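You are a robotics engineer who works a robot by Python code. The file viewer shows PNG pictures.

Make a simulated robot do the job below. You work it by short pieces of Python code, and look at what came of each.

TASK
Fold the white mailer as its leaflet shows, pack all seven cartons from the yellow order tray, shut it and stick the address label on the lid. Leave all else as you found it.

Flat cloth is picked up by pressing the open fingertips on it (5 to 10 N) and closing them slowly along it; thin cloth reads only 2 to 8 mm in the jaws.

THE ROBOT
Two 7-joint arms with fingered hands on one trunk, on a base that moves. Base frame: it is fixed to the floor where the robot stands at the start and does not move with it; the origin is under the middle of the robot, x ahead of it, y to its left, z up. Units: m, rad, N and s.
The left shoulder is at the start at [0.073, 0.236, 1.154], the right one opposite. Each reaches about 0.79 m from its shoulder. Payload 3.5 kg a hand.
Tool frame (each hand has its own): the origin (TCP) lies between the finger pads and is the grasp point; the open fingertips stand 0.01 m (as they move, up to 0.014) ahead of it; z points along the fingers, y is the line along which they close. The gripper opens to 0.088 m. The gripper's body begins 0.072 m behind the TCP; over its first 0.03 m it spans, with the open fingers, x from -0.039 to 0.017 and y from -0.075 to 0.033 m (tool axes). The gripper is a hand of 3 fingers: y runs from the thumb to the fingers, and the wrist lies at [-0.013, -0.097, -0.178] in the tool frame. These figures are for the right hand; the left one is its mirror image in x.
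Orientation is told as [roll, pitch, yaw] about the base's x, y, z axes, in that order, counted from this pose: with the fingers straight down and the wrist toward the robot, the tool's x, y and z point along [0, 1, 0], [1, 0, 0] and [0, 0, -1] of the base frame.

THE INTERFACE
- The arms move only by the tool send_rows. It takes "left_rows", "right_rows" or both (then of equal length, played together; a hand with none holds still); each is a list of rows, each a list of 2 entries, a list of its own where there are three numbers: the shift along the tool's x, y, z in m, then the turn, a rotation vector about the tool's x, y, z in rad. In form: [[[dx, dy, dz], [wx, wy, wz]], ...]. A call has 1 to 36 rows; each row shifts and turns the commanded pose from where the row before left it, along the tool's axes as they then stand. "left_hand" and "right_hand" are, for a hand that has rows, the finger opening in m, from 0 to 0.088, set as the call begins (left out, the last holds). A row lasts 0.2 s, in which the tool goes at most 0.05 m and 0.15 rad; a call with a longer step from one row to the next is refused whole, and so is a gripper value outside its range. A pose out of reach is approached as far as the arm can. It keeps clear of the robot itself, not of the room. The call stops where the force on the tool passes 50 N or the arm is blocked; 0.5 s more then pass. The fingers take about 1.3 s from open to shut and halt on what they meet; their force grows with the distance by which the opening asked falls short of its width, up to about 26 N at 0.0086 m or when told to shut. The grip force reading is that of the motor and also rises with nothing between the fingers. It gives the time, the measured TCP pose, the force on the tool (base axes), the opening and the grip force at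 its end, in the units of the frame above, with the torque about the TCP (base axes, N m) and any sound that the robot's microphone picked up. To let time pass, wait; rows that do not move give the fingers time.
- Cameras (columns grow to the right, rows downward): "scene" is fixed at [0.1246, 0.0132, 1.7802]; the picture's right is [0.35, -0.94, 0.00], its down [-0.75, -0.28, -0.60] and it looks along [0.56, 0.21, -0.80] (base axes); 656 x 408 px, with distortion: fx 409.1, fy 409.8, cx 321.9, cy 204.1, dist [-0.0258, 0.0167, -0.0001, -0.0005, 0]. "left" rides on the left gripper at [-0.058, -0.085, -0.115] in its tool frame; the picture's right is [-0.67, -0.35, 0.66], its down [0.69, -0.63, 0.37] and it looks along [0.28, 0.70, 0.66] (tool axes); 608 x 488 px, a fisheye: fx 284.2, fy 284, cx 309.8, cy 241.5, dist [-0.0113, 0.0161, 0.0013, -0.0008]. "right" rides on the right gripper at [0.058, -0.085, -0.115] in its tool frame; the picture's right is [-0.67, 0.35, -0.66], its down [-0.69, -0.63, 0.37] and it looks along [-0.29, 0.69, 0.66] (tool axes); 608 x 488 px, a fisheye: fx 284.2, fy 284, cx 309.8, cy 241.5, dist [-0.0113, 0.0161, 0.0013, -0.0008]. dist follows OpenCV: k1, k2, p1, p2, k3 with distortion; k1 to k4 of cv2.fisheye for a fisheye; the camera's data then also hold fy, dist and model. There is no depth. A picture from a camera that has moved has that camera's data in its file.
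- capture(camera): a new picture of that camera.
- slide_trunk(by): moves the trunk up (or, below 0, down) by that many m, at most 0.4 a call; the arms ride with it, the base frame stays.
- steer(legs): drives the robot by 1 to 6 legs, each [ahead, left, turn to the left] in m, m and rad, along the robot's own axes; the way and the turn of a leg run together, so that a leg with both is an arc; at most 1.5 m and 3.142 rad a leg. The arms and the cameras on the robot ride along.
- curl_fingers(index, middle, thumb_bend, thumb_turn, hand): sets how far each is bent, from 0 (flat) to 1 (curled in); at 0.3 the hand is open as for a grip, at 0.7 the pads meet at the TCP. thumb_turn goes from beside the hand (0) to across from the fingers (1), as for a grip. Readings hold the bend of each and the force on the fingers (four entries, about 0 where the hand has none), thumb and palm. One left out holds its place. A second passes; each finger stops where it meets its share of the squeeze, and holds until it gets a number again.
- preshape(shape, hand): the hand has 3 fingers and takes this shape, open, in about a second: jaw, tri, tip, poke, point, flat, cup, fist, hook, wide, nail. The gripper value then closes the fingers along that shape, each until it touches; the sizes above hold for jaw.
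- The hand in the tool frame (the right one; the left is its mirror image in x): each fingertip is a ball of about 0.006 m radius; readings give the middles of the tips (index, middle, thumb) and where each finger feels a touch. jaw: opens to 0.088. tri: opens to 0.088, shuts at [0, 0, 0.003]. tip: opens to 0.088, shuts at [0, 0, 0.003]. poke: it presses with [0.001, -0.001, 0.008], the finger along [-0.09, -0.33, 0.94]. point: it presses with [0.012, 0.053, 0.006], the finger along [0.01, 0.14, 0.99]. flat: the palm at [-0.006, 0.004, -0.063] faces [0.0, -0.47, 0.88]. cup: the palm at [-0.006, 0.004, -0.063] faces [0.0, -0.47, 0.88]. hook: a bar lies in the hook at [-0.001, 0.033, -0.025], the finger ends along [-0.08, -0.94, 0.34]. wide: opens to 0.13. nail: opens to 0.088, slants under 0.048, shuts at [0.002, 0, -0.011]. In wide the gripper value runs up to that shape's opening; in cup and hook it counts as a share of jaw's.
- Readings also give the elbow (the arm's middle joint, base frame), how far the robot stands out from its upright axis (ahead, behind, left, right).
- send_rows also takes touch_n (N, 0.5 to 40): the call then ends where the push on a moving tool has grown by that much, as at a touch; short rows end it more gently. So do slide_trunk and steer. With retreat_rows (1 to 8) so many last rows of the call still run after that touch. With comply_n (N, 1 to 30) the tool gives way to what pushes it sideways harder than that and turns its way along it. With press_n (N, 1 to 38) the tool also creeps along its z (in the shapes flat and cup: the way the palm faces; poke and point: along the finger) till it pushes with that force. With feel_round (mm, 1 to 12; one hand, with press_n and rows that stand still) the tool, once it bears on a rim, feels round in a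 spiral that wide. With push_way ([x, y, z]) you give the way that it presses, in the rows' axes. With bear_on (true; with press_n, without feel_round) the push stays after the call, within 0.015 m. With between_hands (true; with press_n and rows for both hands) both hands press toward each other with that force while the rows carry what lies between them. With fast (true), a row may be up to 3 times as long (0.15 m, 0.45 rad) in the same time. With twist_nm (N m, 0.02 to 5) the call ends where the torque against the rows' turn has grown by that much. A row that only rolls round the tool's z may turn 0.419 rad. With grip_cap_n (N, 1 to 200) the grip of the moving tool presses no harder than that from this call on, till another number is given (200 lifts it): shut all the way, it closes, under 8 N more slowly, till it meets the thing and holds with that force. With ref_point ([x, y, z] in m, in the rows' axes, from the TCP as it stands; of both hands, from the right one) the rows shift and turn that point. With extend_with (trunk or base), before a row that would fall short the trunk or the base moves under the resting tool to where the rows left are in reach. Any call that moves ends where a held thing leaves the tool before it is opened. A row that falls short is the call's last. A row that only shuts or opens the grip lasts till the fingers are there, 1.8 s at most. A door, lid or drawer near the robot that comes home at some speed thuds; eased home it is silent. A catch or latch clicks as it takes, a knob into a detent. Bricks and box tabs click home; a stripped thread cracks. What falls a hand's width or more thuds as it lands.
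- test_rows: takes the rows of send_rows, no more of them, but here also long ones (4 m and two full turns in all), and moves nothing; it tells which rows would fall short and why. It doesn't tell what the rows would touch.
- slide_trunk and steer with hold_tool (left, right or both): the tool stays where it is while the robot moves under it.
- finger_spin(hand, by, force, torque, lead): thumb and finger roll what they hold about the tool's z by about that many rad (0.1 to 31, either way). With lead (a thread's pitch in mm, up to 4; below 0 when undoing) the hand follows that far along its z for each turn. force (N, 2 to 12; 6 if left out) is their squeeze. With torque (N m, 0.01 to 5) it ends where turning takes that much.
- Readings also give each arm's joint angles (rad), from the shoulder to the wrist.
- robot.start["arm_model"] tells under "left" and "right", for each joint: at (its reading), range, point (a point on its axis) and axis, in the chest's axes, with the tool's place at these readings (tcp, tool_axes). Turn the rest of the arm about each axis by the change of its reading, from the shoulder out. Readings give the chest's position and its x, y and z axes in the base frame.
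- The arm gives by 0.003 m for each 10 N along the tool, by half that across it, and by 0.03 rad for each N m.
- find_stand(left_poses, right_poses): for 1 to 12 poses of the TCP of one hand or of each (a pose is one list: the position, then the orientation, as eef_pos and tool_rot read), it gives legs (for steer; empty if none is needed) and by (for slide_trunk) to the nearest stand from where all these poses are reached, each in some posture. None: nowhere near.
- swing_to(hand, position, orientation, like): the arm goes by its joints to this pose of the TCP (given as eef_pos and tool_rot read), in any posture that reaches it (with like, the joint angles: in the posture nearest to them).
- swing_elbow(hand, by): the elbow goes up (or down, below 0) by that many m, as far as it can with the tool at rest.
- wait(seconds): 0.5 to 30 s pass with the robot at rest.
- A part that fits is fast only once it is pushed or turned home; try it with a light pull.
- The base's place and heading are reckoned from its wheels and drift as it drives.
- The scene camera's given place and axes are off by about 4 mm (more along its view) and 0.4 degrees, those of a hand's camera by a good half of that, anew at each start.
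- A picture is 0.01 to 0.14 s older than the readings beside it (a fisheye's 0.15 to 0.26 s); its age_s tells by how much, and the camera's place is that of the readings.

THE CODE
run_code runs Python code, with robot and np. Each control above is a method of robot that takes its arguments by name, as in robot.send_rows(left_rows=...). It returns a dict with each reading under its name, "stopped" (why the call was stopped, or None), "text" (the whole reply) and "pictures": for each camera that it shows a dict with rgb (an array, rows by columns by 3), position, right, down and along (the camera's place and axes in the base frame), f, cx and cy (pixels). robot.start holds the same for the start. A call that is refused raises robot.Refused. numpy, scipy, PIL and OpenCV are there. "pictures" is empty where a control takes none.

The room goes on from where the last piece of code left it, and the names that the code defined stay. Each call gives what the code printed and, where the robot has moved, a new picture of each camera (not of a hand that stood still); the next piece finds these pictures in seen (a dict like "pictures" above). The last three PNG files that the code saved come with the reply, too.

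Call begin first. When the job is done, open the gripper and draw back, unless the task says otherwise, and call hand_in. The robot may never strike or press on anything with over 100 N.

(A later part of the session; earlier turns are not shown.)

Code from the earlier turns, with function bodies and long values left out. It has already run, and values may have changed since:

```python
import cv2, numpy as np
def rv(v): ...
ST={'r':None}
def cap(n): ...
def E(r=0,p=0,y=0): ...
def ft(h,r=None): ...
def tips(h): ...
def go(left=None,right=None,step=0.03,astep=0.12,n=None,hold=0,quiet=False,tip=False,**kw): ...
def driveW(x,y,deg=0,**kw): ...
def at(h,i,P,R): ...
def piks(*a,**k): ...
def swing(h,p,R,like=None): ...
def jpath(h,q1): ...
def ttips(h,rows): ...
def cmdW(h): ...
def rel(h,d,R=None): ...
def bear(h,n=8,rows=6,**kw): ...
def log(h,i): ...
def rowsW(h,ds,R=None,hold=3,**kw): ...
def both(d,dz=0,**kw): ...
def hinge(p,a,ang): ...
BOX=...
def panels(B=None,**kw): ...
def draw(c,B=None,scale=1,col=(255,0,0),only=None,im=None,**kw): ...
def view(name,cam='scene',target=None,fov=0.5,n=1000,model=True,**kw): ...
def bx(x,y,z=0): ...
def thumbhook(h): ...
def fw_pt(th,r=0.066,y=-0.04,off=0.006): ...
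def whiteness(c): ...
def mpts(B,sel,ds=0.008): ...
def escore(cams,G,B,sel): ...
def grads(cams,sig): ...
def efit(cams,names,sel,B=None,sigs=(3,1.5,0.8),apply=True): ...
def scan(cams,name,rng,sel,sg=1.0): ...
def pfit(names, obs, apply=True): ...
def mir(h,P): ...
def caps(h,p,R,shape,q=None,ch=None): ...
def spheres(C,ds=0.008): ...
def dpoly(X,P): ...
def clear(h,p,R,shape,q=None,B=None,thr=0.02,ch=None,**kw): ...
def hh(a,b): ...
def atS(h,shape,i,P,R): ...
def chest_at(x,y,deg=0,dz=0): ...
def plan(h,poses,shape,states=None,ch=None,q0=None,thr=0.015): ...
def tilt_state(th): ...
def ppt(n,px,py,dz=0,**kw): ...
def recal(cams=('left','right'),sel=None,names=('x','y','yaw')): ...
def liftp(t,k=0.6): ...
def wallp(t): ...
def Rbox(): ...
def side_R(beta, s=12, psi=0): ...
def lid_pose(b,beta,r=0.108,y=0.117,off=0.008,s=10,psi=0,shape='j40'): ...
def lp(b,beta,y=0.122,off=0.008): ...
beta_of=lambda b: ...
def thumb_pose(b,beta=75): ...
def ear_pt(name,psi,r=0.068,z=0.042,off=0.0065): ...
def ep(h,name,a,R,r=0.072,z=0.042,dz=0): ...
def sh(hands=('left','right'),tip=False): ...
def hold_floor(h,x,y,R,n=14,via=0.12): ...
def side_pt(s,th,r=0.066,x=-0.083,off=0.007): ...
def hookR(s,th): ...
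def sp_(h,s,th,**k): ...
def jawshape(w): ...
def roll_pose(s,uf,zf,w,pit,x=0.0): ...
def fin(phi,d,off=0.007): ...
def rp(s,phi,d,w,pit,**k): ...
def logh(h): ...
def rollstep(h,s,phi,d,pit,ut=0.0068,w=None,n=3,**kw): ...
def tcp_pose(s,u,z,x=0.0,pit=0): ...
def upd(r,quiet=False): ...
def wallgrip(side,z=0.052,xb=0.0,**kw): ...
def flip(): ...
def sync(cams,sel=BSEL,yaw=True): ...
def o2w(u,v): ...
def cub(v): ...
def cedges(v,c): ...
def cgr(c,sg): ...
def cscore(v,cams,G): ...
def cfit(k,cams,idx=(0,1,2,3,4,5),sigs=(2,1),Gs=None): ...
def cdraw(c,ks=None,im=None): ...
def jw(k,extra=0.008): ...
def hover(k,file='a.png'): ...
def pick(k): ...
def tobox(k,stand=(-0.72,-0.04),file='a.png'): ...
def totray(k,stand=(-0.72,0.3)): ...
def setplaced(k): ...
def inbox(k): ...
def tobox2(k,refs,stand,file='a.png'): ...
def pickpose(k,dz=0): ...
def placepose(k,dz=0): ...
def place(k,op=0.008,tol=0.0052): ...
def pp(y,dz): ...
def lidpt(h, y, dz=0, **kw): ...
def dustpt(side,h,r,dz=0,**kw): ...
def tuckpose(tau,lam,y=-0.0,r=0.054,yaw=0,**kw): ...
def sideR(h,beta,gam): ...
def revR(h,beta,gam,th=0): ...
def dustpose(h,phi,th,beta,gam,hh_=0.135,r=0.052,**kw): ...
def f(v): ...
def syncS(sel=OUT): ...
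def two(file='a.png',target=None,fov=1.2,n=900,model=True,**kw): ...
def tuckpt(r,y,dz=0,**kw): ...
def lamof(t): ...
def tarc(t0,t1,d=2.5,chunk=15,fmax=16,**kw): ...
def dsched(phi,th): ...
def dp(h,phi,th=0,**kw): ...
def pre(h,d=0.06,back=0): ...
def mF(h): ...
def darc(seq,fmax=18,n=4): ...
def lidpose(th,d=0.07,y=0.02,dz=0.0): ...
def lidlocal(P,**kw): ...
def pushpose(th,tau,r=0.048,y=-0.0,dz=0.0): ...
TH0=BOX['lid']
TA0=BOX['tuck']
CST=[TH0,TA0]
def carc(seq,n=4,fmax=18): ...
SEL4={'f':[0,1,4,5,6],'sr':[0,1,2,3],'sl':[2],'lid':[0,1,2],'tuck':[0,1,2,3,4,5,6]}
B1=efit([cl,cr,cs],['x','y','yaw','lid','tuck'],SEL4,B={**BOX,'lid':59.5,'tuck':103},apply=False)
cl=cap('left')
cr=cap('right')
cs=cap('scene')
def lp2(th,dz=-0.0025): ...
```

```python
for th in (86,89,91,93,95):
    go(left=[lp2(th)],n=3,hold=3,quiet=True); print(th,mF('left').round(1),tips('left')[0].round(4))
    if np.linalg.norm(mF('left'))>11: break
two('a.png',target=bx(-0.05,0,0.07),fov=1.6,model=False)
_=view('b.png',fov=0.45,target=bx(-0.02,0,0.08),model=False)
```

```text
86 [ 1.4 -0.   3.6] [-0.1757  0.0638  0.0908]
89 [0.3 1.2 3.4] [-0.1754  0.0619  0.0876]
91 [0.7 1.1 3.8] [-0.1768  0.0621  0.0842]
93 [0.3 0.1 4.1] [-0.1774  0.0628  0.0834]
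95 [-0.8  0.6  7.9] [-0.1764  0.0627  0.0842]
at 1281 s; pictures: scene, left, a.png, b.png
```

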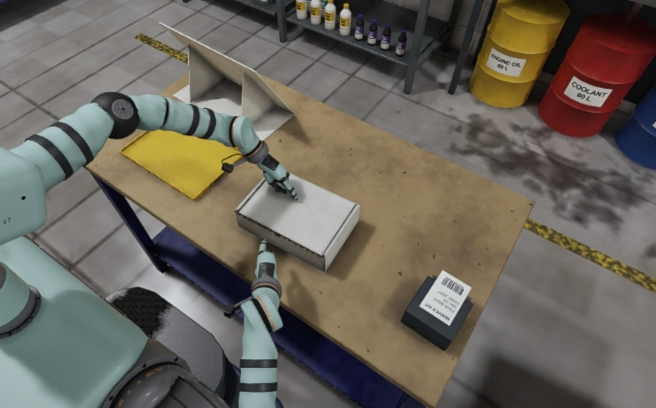

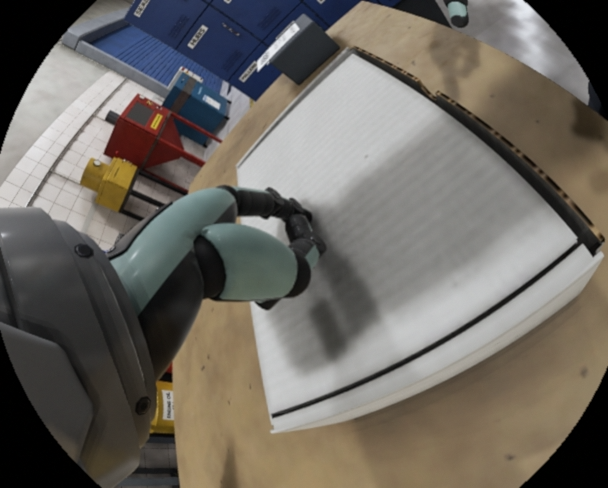

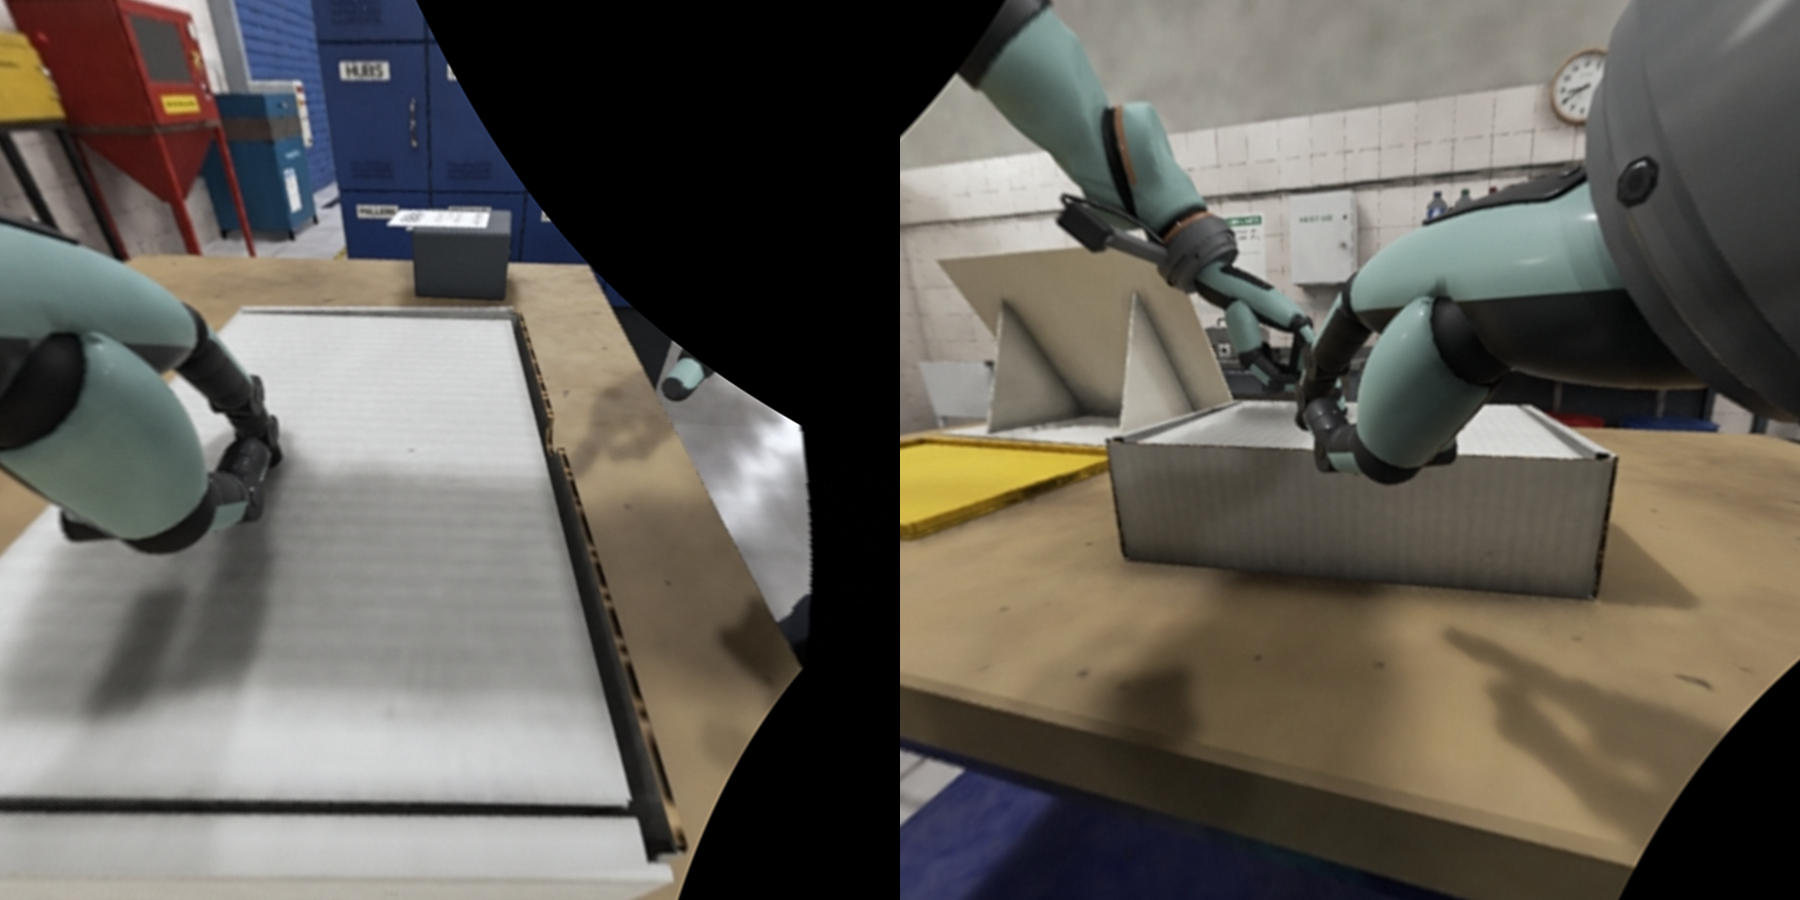

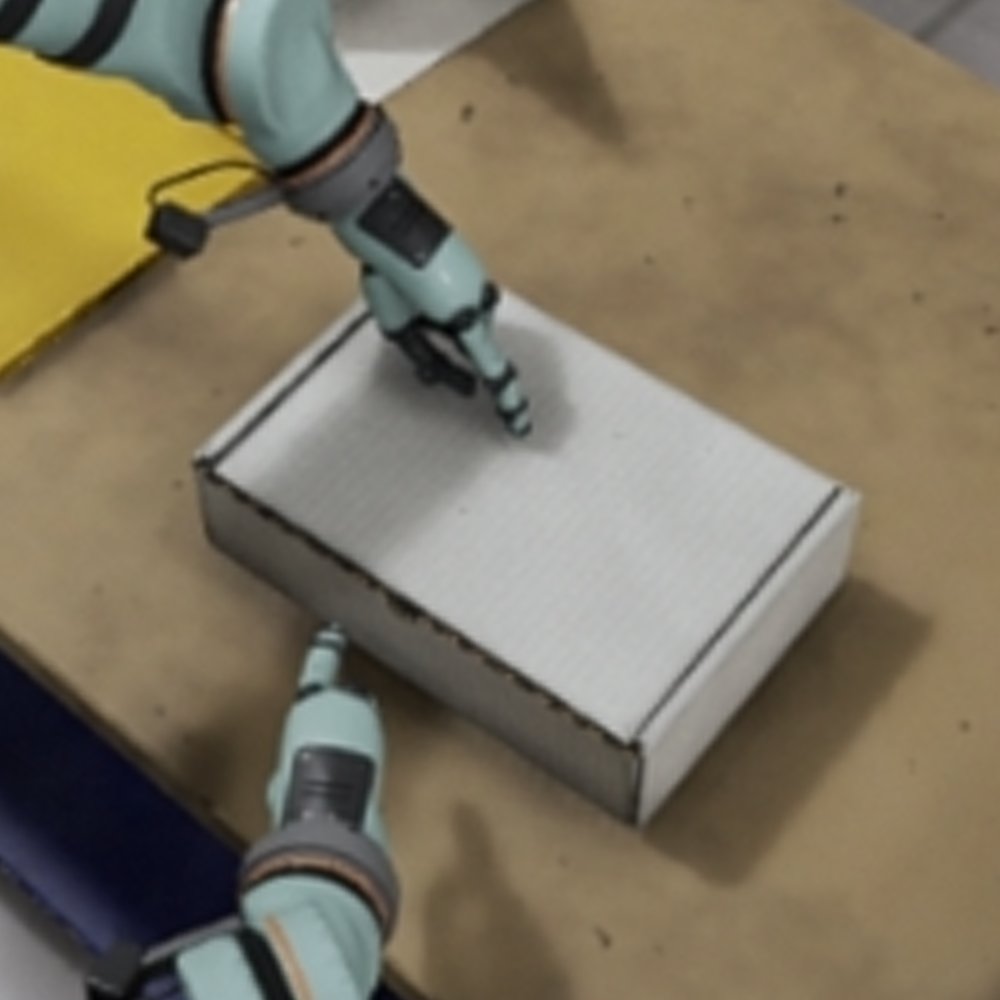

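```python
for i in range(5):
    rowsW('left',[[0,0,0.001]]*2,hold=4); print(mF('left').round(1),ST['r']['left_finger forces'][0],tips('left')[0].round(4))
rowsW('left',[[0,0,0.01]]*3,hold=2); upd(robot.wait(seconds=3))
two('a.png',target=bx(-0.05,0,0.07),fov=1.6,model=False)
_=view('b.png',fov=0.45,target=bx(-0.02,0,0.08),model=False)
```

```text
[ 0.1 -1.   6. ] 5.7 [-0.1767  0.0627  0.0842]
[ 0.  -1.3  3.7] 3.5 [-0.1762  0.0645  0.0828]
[ 0.  -0.1  1. ] 0.8 [-0.1767  0.065   0.0842]
[-0.1 -0.2  0.1] 0.0 [-0.177   0.0641  0.0872]
[ 0.2 -0.3 -0.1] 0.0 [-0.1759  0.063   0.089 ]
at 1291 s; pictures: scene, left, a.png, b.png
```

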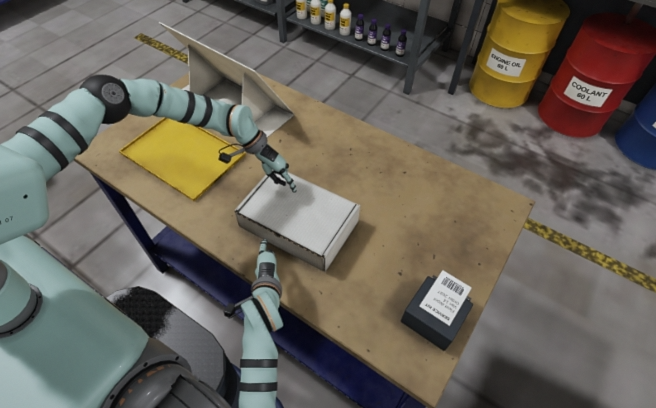

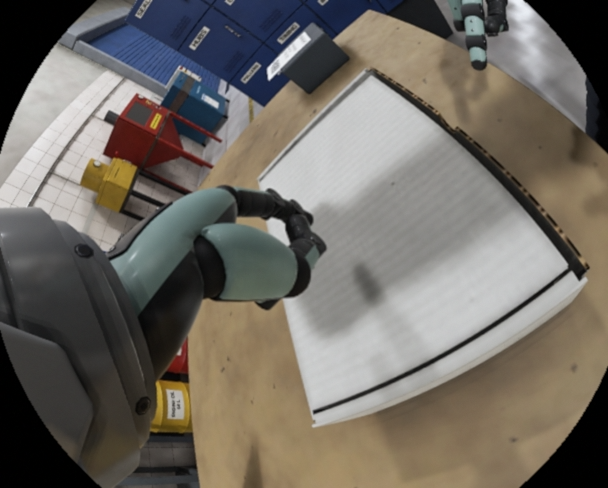

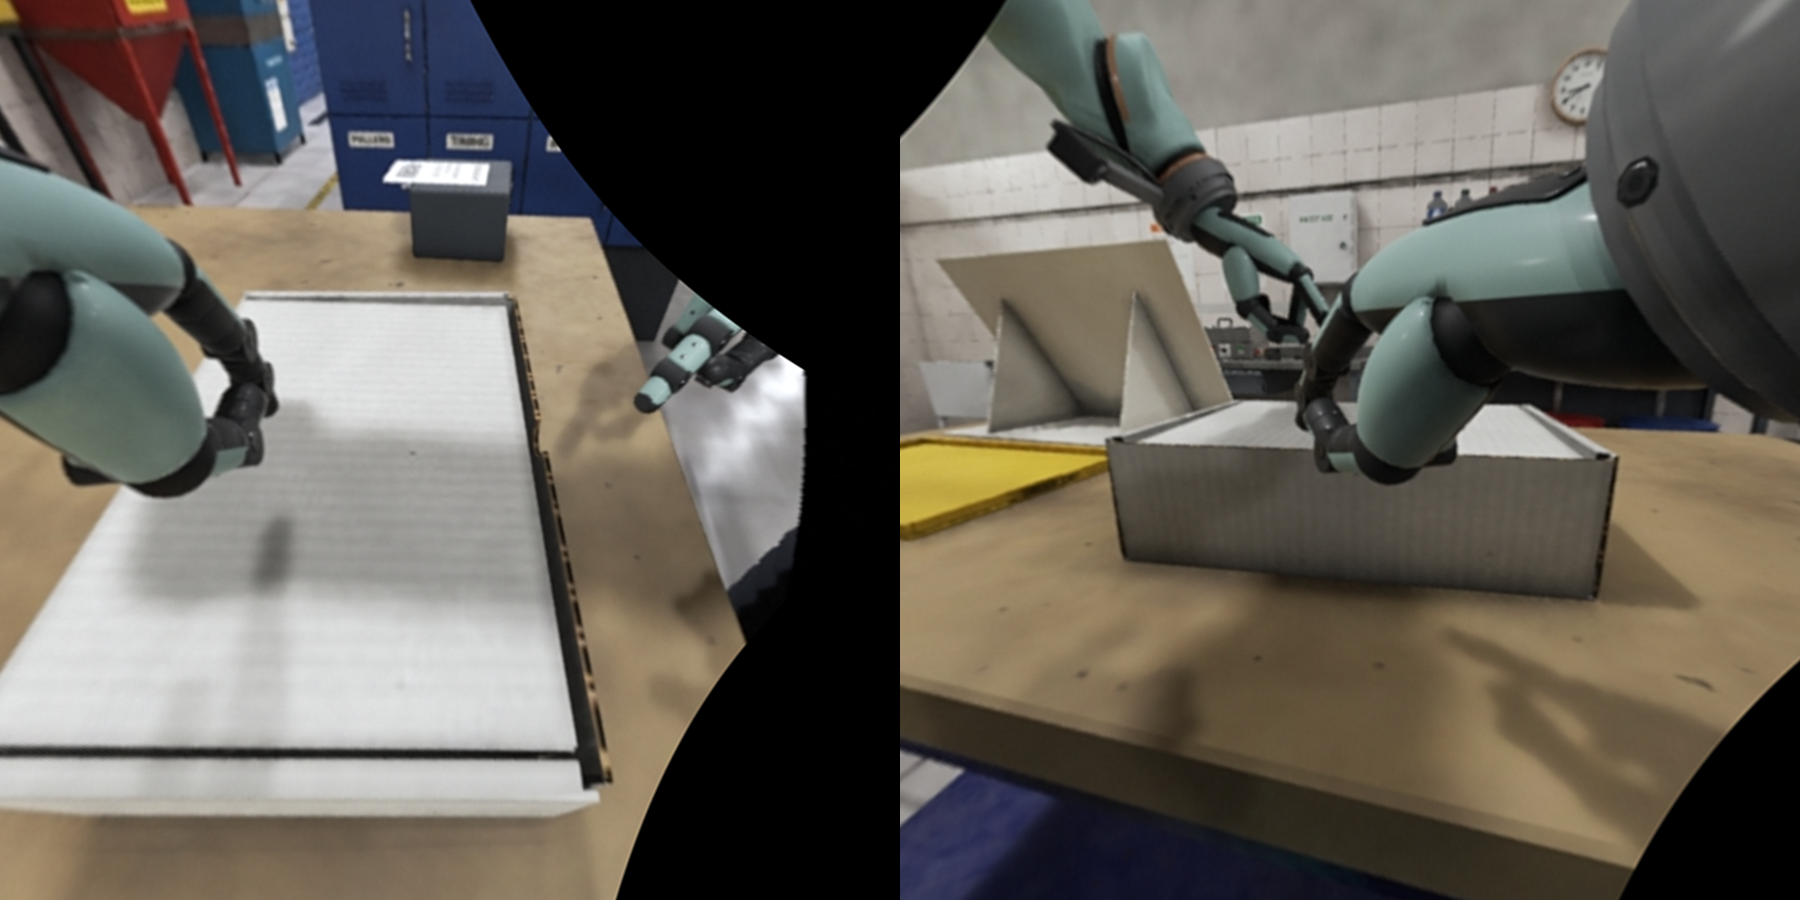

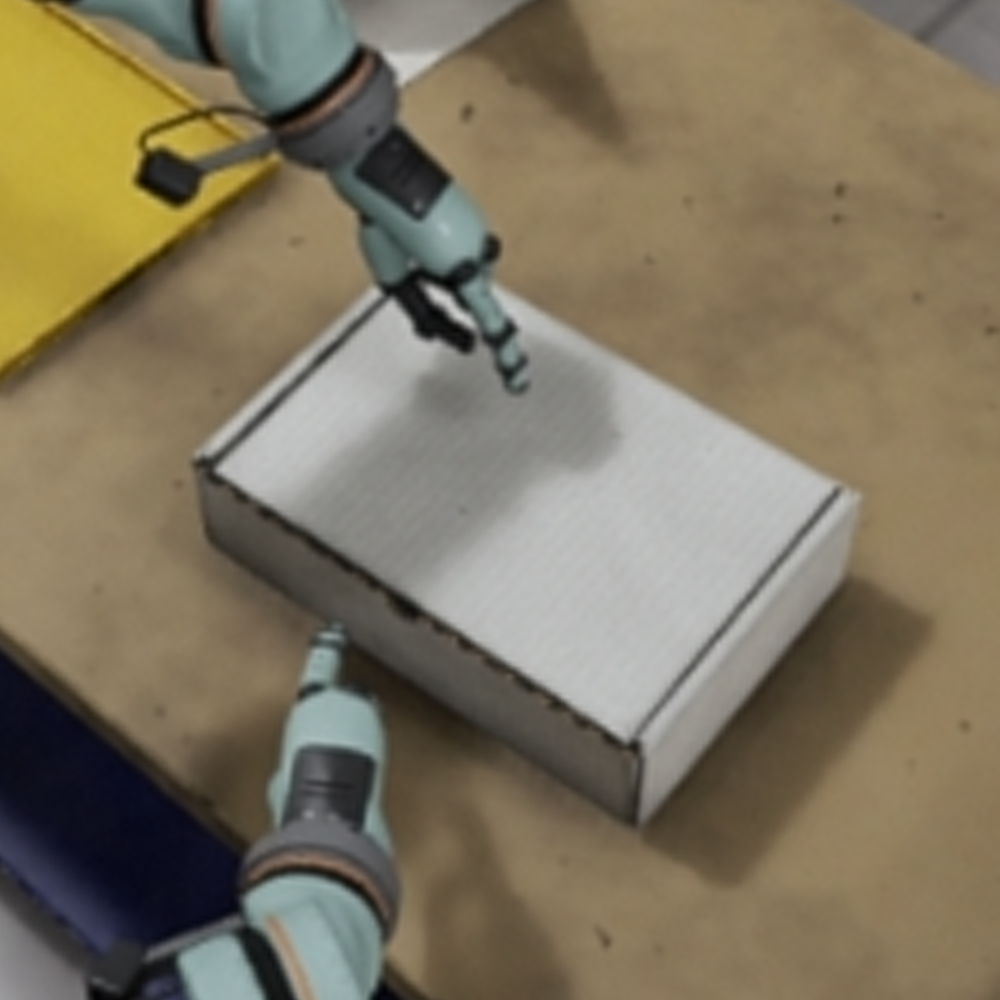

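```python
BOX.update(lid=91.3,tuck=88,dl=90,dr=90,f=87)
CSEL={'f':[0,1,4,5,6],'sl':[0,1,2,3],'sr':[0,1,2,3],'lid':[0,1,2,3]}
RL_=E(0,15,-45); RR_=E(0,15,45)
go(left=[rel('left',[0,0.02,0.04]),(np.array([-0.3,0.24,0.17]),RL_)],right=[rel('right',[0,0,0.05]),(np.array([-0.3,-0.16,0.17]),RR_)],hold=2,quiet=True)
driveW(-0.71,0.04,0); upd(robot.wait(seconds=0.5))
cl=cap('left'); cr=cap('right'); cs=cap('scene')
efit([cl,cr],['x','y','yaw','f','lid'],CSEL,sigs=(2,1))
two('a.png',target=bx(0,0,0.06),fov=1.2)
def bpt(v,x,y,yaw): return np.array([x,y,0])+rv([0,0,np.radians(yaw)])@np.array(v,float)
def turnposes(vl,vr,a,b,n):
    S=[dict(zip(('x','y','yaw'),np.array(a)+(np.array(b)-np.array(a))*t)) for t in np.linspace(0,1,n+1)]
    return [at('left',0,bpt(vl,**s),RL_) for s in S],[at('right',0,bpt(vr,**s),RR_) for s in S],S
a=[BOX['x'],BOX['y'],BOX['yaw']]
wl,wr,S=turnposes([-0.1025,0.10,0.065],[0.1,-0.10,0.065],a,[-0.21,0.03,-90],3)
plan('left',wl,'point',S,thr=0.008); plan('right',wr,'point',S,thr=0.008)
wl,wr,S=turnposes([-0.065,-0.146,0.065],[0.065,0.146,0.065],[-0.21,0.03,-90],[-0.2,0.01,-180],3)
plan('left',wl,'point',S,thr=0.008); plan('right',wr,'point',S,thr=0.008)
```

```text
base [-0.71   0.042  0.288]
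{'x': -0.1964, 'y': 0.0406, 'yaw': 2.6693, 'f': 86.2663, 'lid': 92.3192} score 6.99
left 0 q [ 1.3  1.  -1.8  2.   1.2 -0.9  1. ] err 0.000 m 0.47 {'index-f': -1}
left 1 q [ 1.1  1.  -1.4  1.8  1.4 -1.   0.6] err 0.000 m 0.69 {'index-f': -1}
left 2 q [ 1.   0.8 -1.1  1.5  1.6 -1.2  0.4] err 0.000 m 1.03 {'index-f': 0}
left 3 q [ 1.1  0.5 -1.   1.1  1.5 -1.3  0.2] err 0.000 m 0.95 {'index-f': -1, 'index-tuck': 8}
right 0 q [ 1.   0.4 -0.5  0.9  1.3 -1.5  0.1] err 0.000 m 0.75 {'index-b': 2, 'index-lid': 3}
right 1 q [ 0.8  0.6 -0.6  1.4  1.4 -1.5  0.3] err 0.000 m 1.04 {'index-b': 2, 'index-lid': 3, 'thumb-b': 8, 'thumb-lid': 8}
right 2 q [ 0.7  0.9 -0.8  1.8  1.4 -1.4  0.5] err 0.000 m 0.71 {'index-b': 2, 'index-lid': 4}
right 3 q [ 0.7  0.9 -1.   2.1  1.3 -1.4  0.8] err 0.000 m 0.44 {'index-b': 2, 'index-lid': 4}
left 0 q [ 1.2  0.9 -1.7  2.2  1.1 -1.1  1.3] err 0.000 m 0.33 {'index-sr': 1, 'index-pr': 1, 'index-efr': 5, 'index-ir': 8}
left 1 q [ 1.   1.  -1.4  2.   1.3 -1.1  0.9] err 0.000 m 0.47 {'index-sr': 1, 'index-pr': 1, 'index-efr': 5, 'index-ir': 8}
left 2 q [ 1.   1.  -1.2  1.7  1.5 -1.1  0.5] err 0.000 m 0.80 {'index-sr': 1, 'index-pr': 2, 'index-efr': 5, 'index-ir': 8}
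left 3 q [ 1.   0.7 -1.   1.3  1.6 -1.3  0.3] err 0.000 m 1.08 {'index-sr': 0, 'index-pr': 2, 'index-efr': 4, 'index-ir': 7}
right 0 q [ 1.1  0.2 -0.5  0.6  1.2 -1.4 -0.1] err 0.000 m 0.56 {'index-sl': 1, 'index-pl': 2, 'index-ebl': 5, 'index-il': 8}
right 1 q [ 0.9  0.5 -0.5  1.1  1.4 -1.5  0.1] err 0.000 m 0.91 {'index-sl': 1, 'index-pl': 2, 'index-ebl': 5, 'index-il': 8}
right 2 q [ 0.7  0.8 -0.6  1.5  1.5 -1.5  0.3] err 0.000 m 0.97 {'index-sl': 1, 'index-pl': 2, 'index-ebl': 5, 'index-il': 8}
right 3 q [ 0.6  1.  -0.8  1.9  1.4 -1.4  0.5] err 0.000 m 0.62 {'index-sl': 1, 'index-pl': 2, 'index-ebl': 5, 'index-il': 8}
at 1296 s; pictures: scene, right, left, a.png
```

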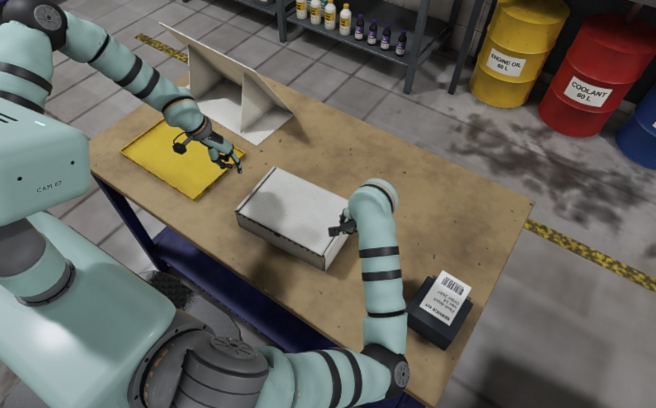

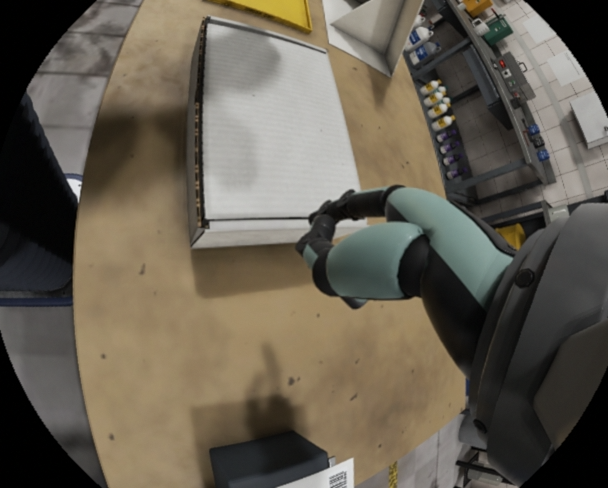

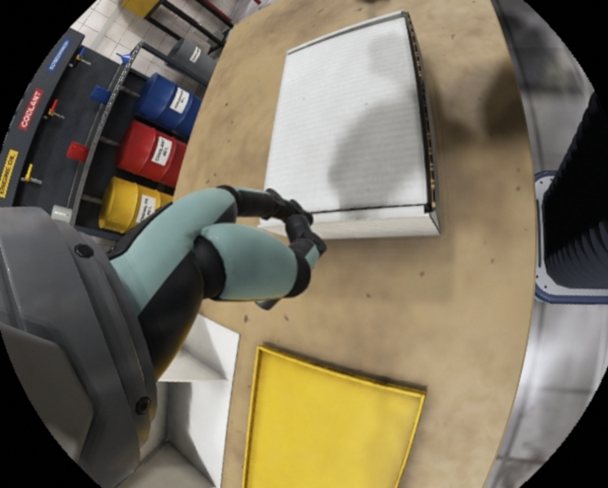

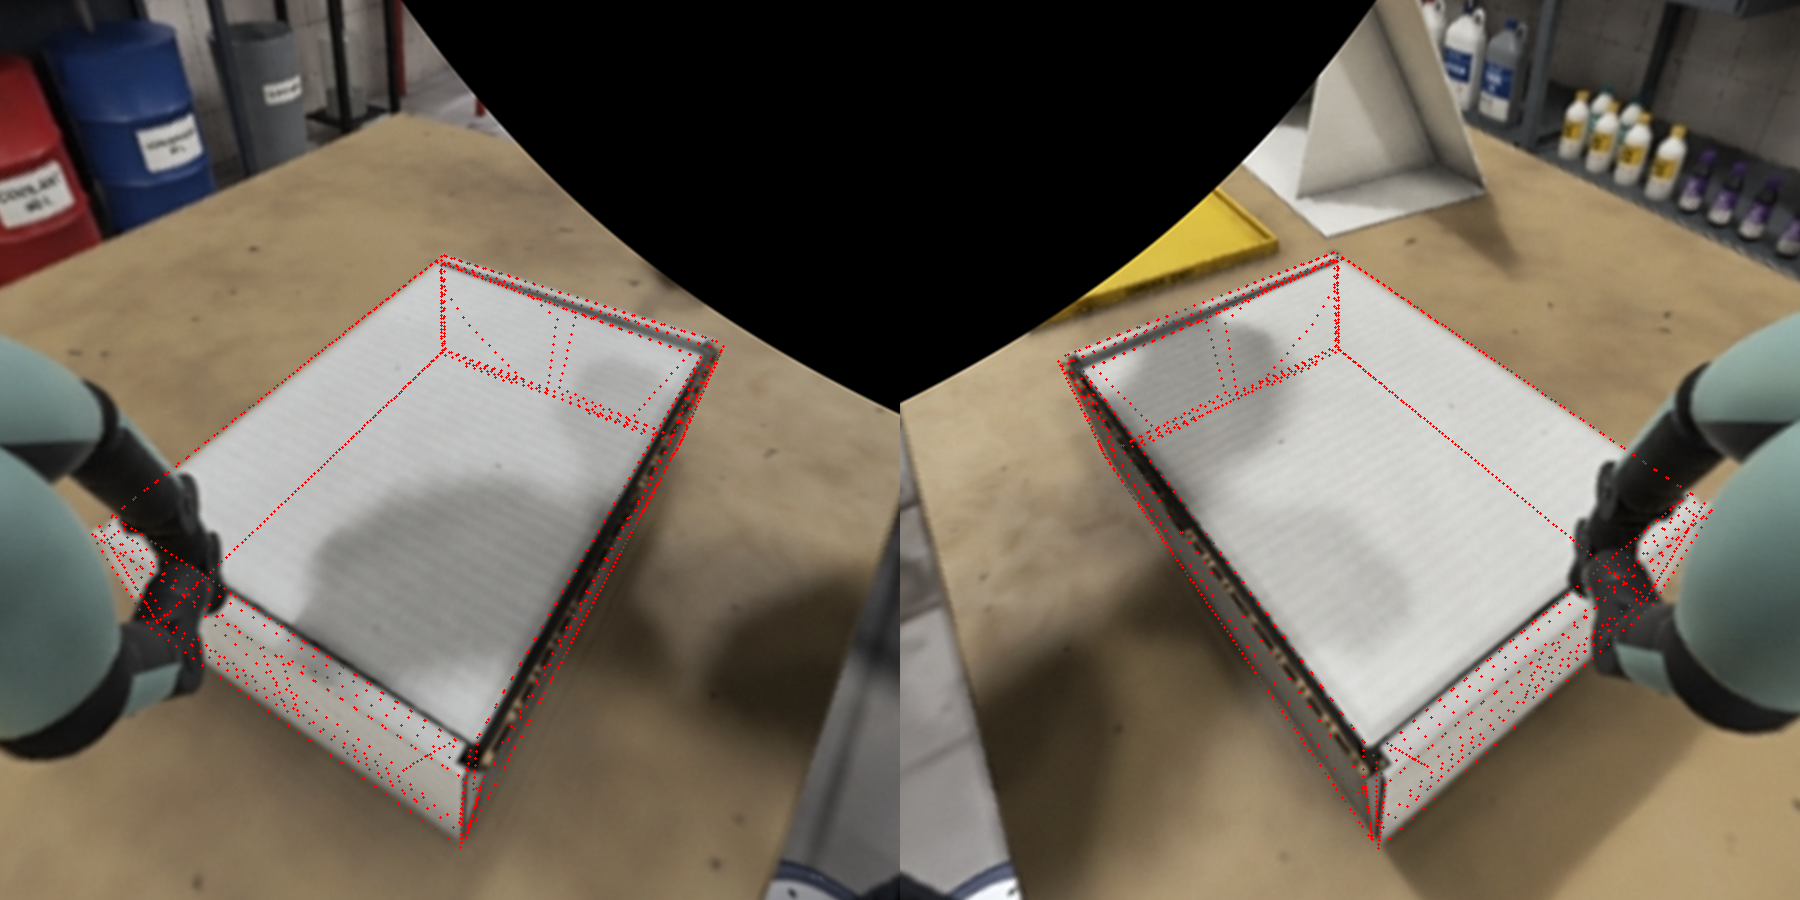

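```python
def turnbox(vl,vr,nl,nr,b,n=30,gap=0.011):
    a=[BOX['x'],BOX['y'],BOX['yaw']]; s0=dict(zip(('x','y','yaw'),a)); s1=dict(zip(('x','y','yaw'),b))
    vl=np.array(vl); vr=np.array(vr); nl=np.array(nl); nr=np.array(nr); up=np.array([0,0,0.06])
    P=lambda h,v,s: at(h,0,bpt(v,**s),RL_ if h=='left' else RR_)
    go(left=[P('left',vl+nl*gap+up,s0),P('left',vl+nl*gap+up*0.4,s0)],right=[P('right',vr+nr*gap+up,s0),P('right',vr+nr*gap+up*0.4,s0)],hold=1,quiet=True)
    r=go(left=[P('left',vl+nl*gap,s0)],right=[P('right',vr+nr*gap,s0)],step=0.005,touch_n=4,quiet=True)
    if r.get('stopped'): sh(); return
    go(left=[P('left',vl,s0)],right=[P('right',vr,s0)],n=4,quiet=True)
    wl,wr,S=turnposes(vl,vr,a,b,n)
    for i in range(1,n+1,10):
        go(left=wl[i:i+10],right=wr[i:i+10],n=1,hold=2,quiet=True); print(ft('left').round(1),ft('right').round(1))
        if max(np.linalg.norm(ft(h)) for h in ('left','right'))>12: BOX.update(S[min(n,i+9)]); return
    BOX.update(s1)
    go(left=[P('left',vl+nl*gap,s1),P('left',vl+nl*gap+up*1.5,s1)],right=[P('right',vr+nr*gap,s1),P('right',vr+nr*gap+up*1.5,s1)],step=0.015,hold=3,quiet=True)
    cl=cap('left'); cr=cap('right'); cs=cap('scene')
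    B0=dict(BOX); best=None
    G=grads([cl,cr,cs],2)
    for dx in (-0.012,0,0.012):
        for dy in (-0.012,0,0.012):
            for dw in (-4,0,4):
                B={**B0,'x':B0['x']+dx,'y':B0['y']+dy,'yaw':B0['yaw']+dw}; s=escore([cl,cr,cs],G,B,CSEL)
                if best is None or s>best[0]: best=(s,B)
    BOX.update(best[1]); efit([cl,cr,cs],['x','y','yaw'],CSEL)
    two('a.png',target=bx(0,0,0.06),fov=1.4)
turnbox([-0.103,0.10,0.065],[0.099,-0.10,0.065],[-1,0,0],[1,0,0],[-0.21,0.03,-90])
```

```text
!! left hand out of reach, approached as far as the arm can: row 1 (row 1: joint 3, 7 at its end (1 is at the shoulder); short by 0.011 m and 0.017 rad)
  !! left hand out of reach, approached as far as the arm can: row 3 (row 3: joint 3, 7 at its end (1 is at the shoulder); short by 0.006 m and 0.017 rad)
  !! left hand out of reach, approached as far as the arm can: row 1 (row 1: joint 3, 7 at its end (1 is at the shoulder); short by 0.021 m and 0.017 rad)
Traceback (most recent call last):
  File "code164", line 25, in <module>
    turnbox([-0.103,0.10,0.065],[0.099,-0.10,0.065],[-1,0,0],[1,0,0],[-0.21,0.03,-90])
    ~~~~~~~^^^^^^^^^^^^^^^^^^^^^^^^^^^^^^^^^^^^^^^^^^^^^^^^^^^^^^^^^^^^^^^^^^^^^^^^^^^
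  File "code164", line 11, in turnbox
    go(left=wl[i:i+10],right=wr[i:i+10],n=1,hold=2,quiet=True); print(ft('left').round(1),ft('right').round(1))
    ~~^^^^^^^^^^^^^^^^^^^^^^^^^^^^^^^^^^^^^^^^^^^^^^^^^^^^^^^^
Refused: row 1 steps farther than a row can; nothing moved
at 1299 s; pictures: scene, right, left
```

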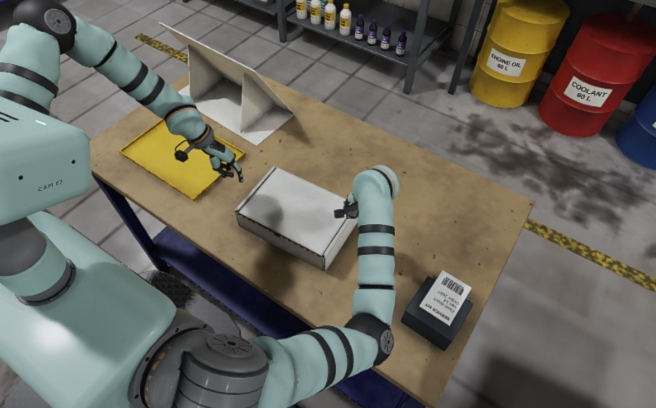

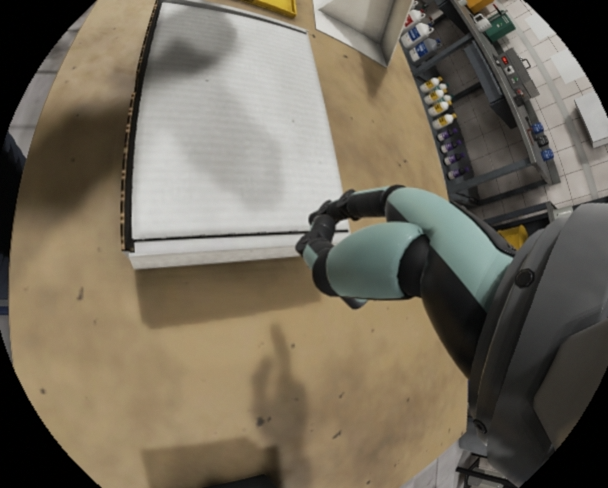

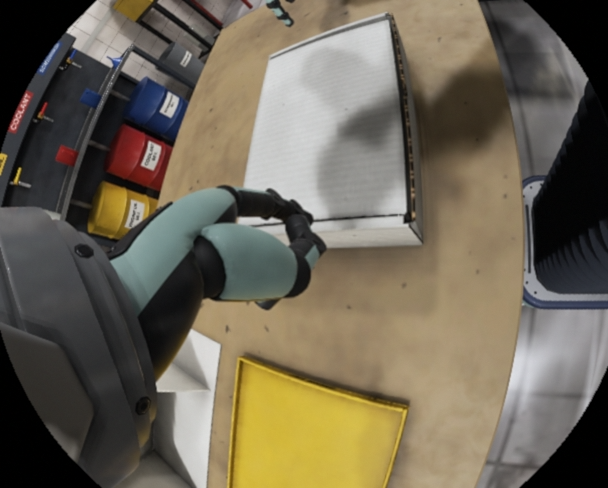

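```python
sh()
go(left=[rel('left',[0.0,0.03,0.07])],hold=1)
piks('left',np.array([-0.33,0.3,0.25]),E(0,0,-30))
swing('left',np.array([-0.33,0.3,0.25]),E(0,0,-30),like=[0.7,0.9,-0.6,2.0,1.5,-1.8,0.8])
```

```text
left p [-0.2663  0.2305  0.1561] rpy [ -2.   15.6 -45.9] F [ 0.3 -0.1  0. ] w 0.0805 g 0.1 ff [0.0, 0.0, 0.0, 0.0, 0.0, 0.0] q [ 2.1  0.8 -2.6  1.9 -1.   0.2  3. ] touch None
right p [-0.1907 -0.1317  0.1367] rpy [ 0.2 14.9 45.6] F [-0.1 -0.4  1. ] w 0.0 g 0.0 ff [0.1, 0.1, 0.1, 0.1, 0.1, 0.1] q [ 0.7  0.5 -0.4  1.5  1.4 -1.9  0.4] touch None
left p [-0.2682  0.2607  0.2244] rpy [ -1.9  15.5 -45.9] F [-0.2  1.   0.3] w 0.0805 g 0.1 ff [0.0, 0.0, 0.0, 0.1, 0.1, 0.1] q [ 2.2  1.  -2.5  1.9 -1.   0.4  2.8] touch None
   [-0.67  2.3   0.47  2.27  1.4  -0.39  0.87] margin 0.25 elbow [-0.59  0.51  0.6 ]
   [ 0.36  1.32 -0.2   2.34  1.63 -1.43  0.83] margin 0.17 elbow [-0.6   0.56  0.37]
   [-0.57  2.39  0.33  2.27 -1.97  0.27 -2.32] margin 0.17 elbow [-0.58  0.49  0.62]
   [ 1.26  1.72 -1.35  2.38  1.45 -0.82  0.84] margin 0.13 elbow [-0.59  0.56  0.51]
   [ 1.41  1.73 -1.53  2.38 -2.12  0.78 -2.7 ] margin 0.13 elbow [-0.59  0.56  0.52]
   [ 2.13 -0.31  2.36  2.37 -0.37 -1.97 -1.54] margin 0.09 elbow [-0.43  0.09  0.52]
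   [0.39 0.38 0.27 2.34 2.68 2.82 1.79] margin 0.04 elbow [-0.55  0.39  0.18]
left p [-0.3302  0.2994  0.2502] rpy [  0.    0.  -29.8] F [0.  0.2 0.6] w 0.0805 g 0.1 ff [0.1, 0.0, 0.0, 0.0, 0.0, 0.1] q [ 0.4  1.3 -0.2  2.4  1.6 -1.4  0.8] touch None
[ 0.351  1.306 -0.195  2.353  1.621 -1.443  0.841]
at 1304 s; pictures: scene, left
```

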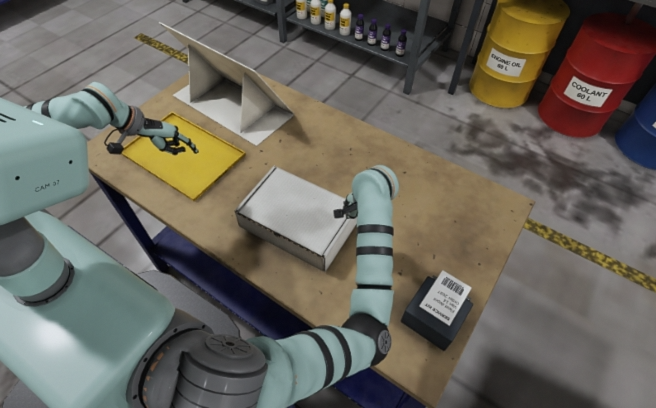

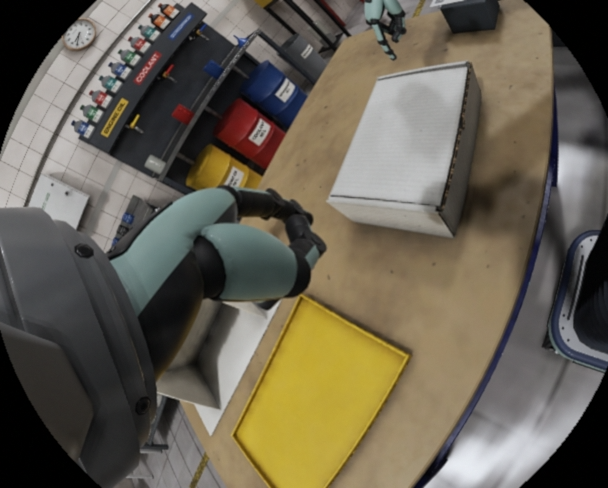

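```python
_go0=go
def go(*a,**k):
    r=_go0(*a,**k)
    if 'out of reach' in r['text']: raise RuntimeError('fell short')
    return r
go(left=[(np.array([-0.32,0.19,0.15]),RL_)],quiet=True)
turnbox([-0.103,0.10,0.065],[0.099,-0.10,0.065],[-1,0,0],[1,0,0],[-0.21,0.03,-90])
```

```text
[-1.1  0.8 -0.1] [ 0.8 -0.5 -0.3]
[-0.7  2.8  0.4] [ 0.  -2.  -0.1]
[-0.1  1.1  0.7] [ 0.7 -0.9 -0.4]
{'x': -0.1987, 'y': 0.0256, 'yaw': -90.4691} score 7.72
at 1321 s; pictures: scene, right, left, a.png
```

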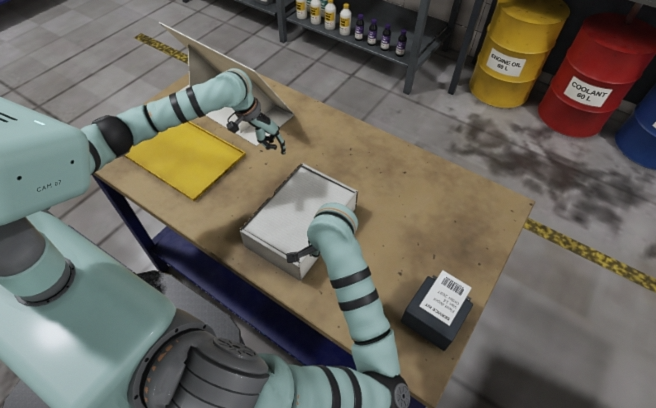

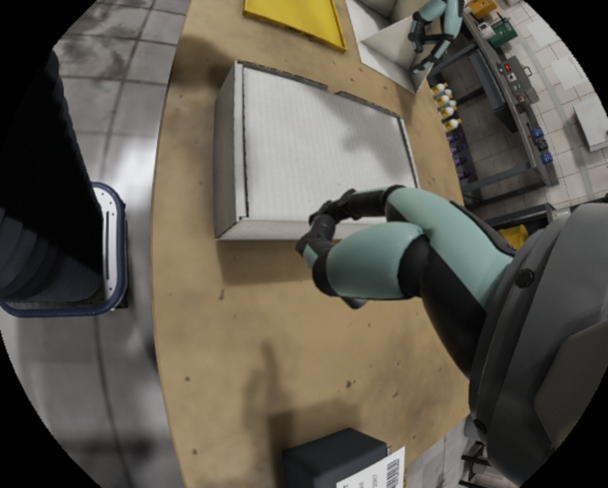

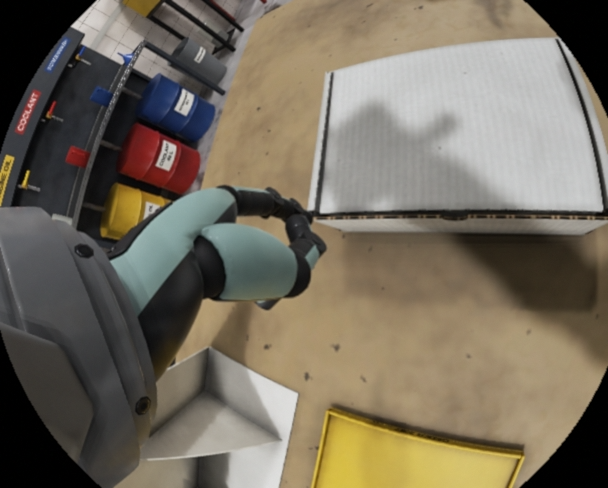

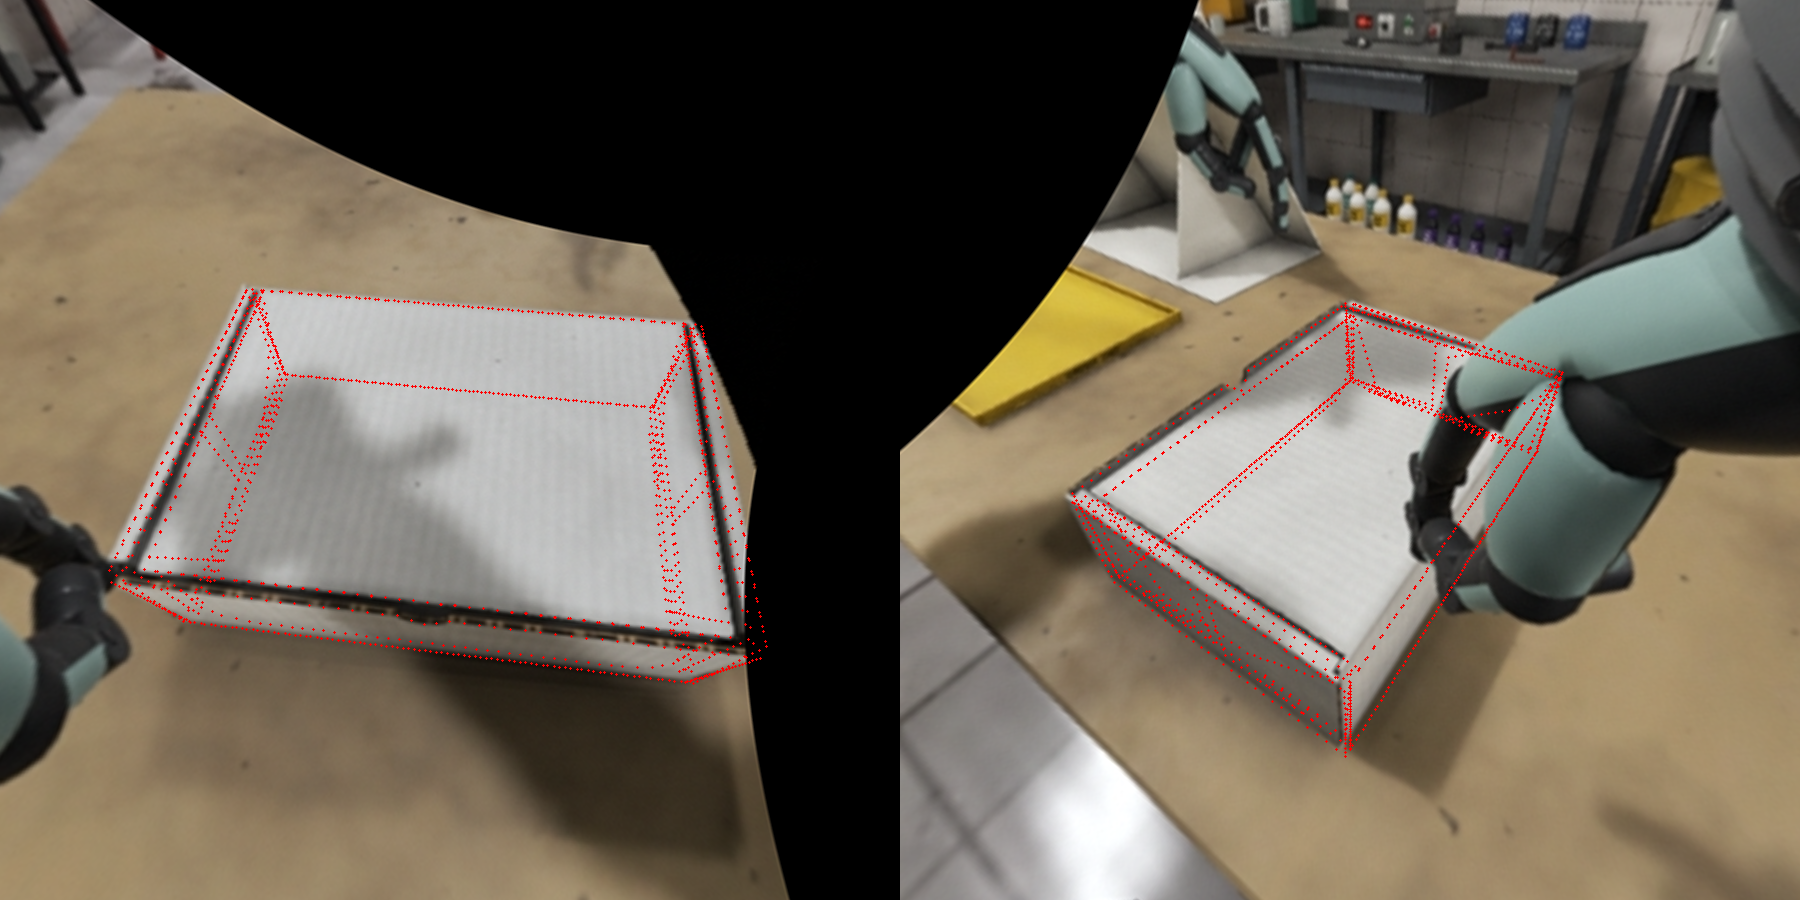

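```python
driveW(-0.688,0.03,0)
turnbox([-0.065,-0.1465,0.065],[0.065,0.1465,0.065],[0,-1,0],[0,1,0],[-0.2,0.01,-181])
```

```text
base [-0.688  0.028 -0.228]
[-0.3  0.4  0.8] [ 0.3 -0.6  0. ]
[-0.7  1.5  0.2] [ 0.7 -0.5  1. ]
[0.6 2.3 1.1] [-0.2 -2.1 -0.1]
{'x': -0.1977, 'y': 0.0096, 'yaw': -181.4536} score 8.07
at 1341 s; pictures: scene, right, left, a.png
```

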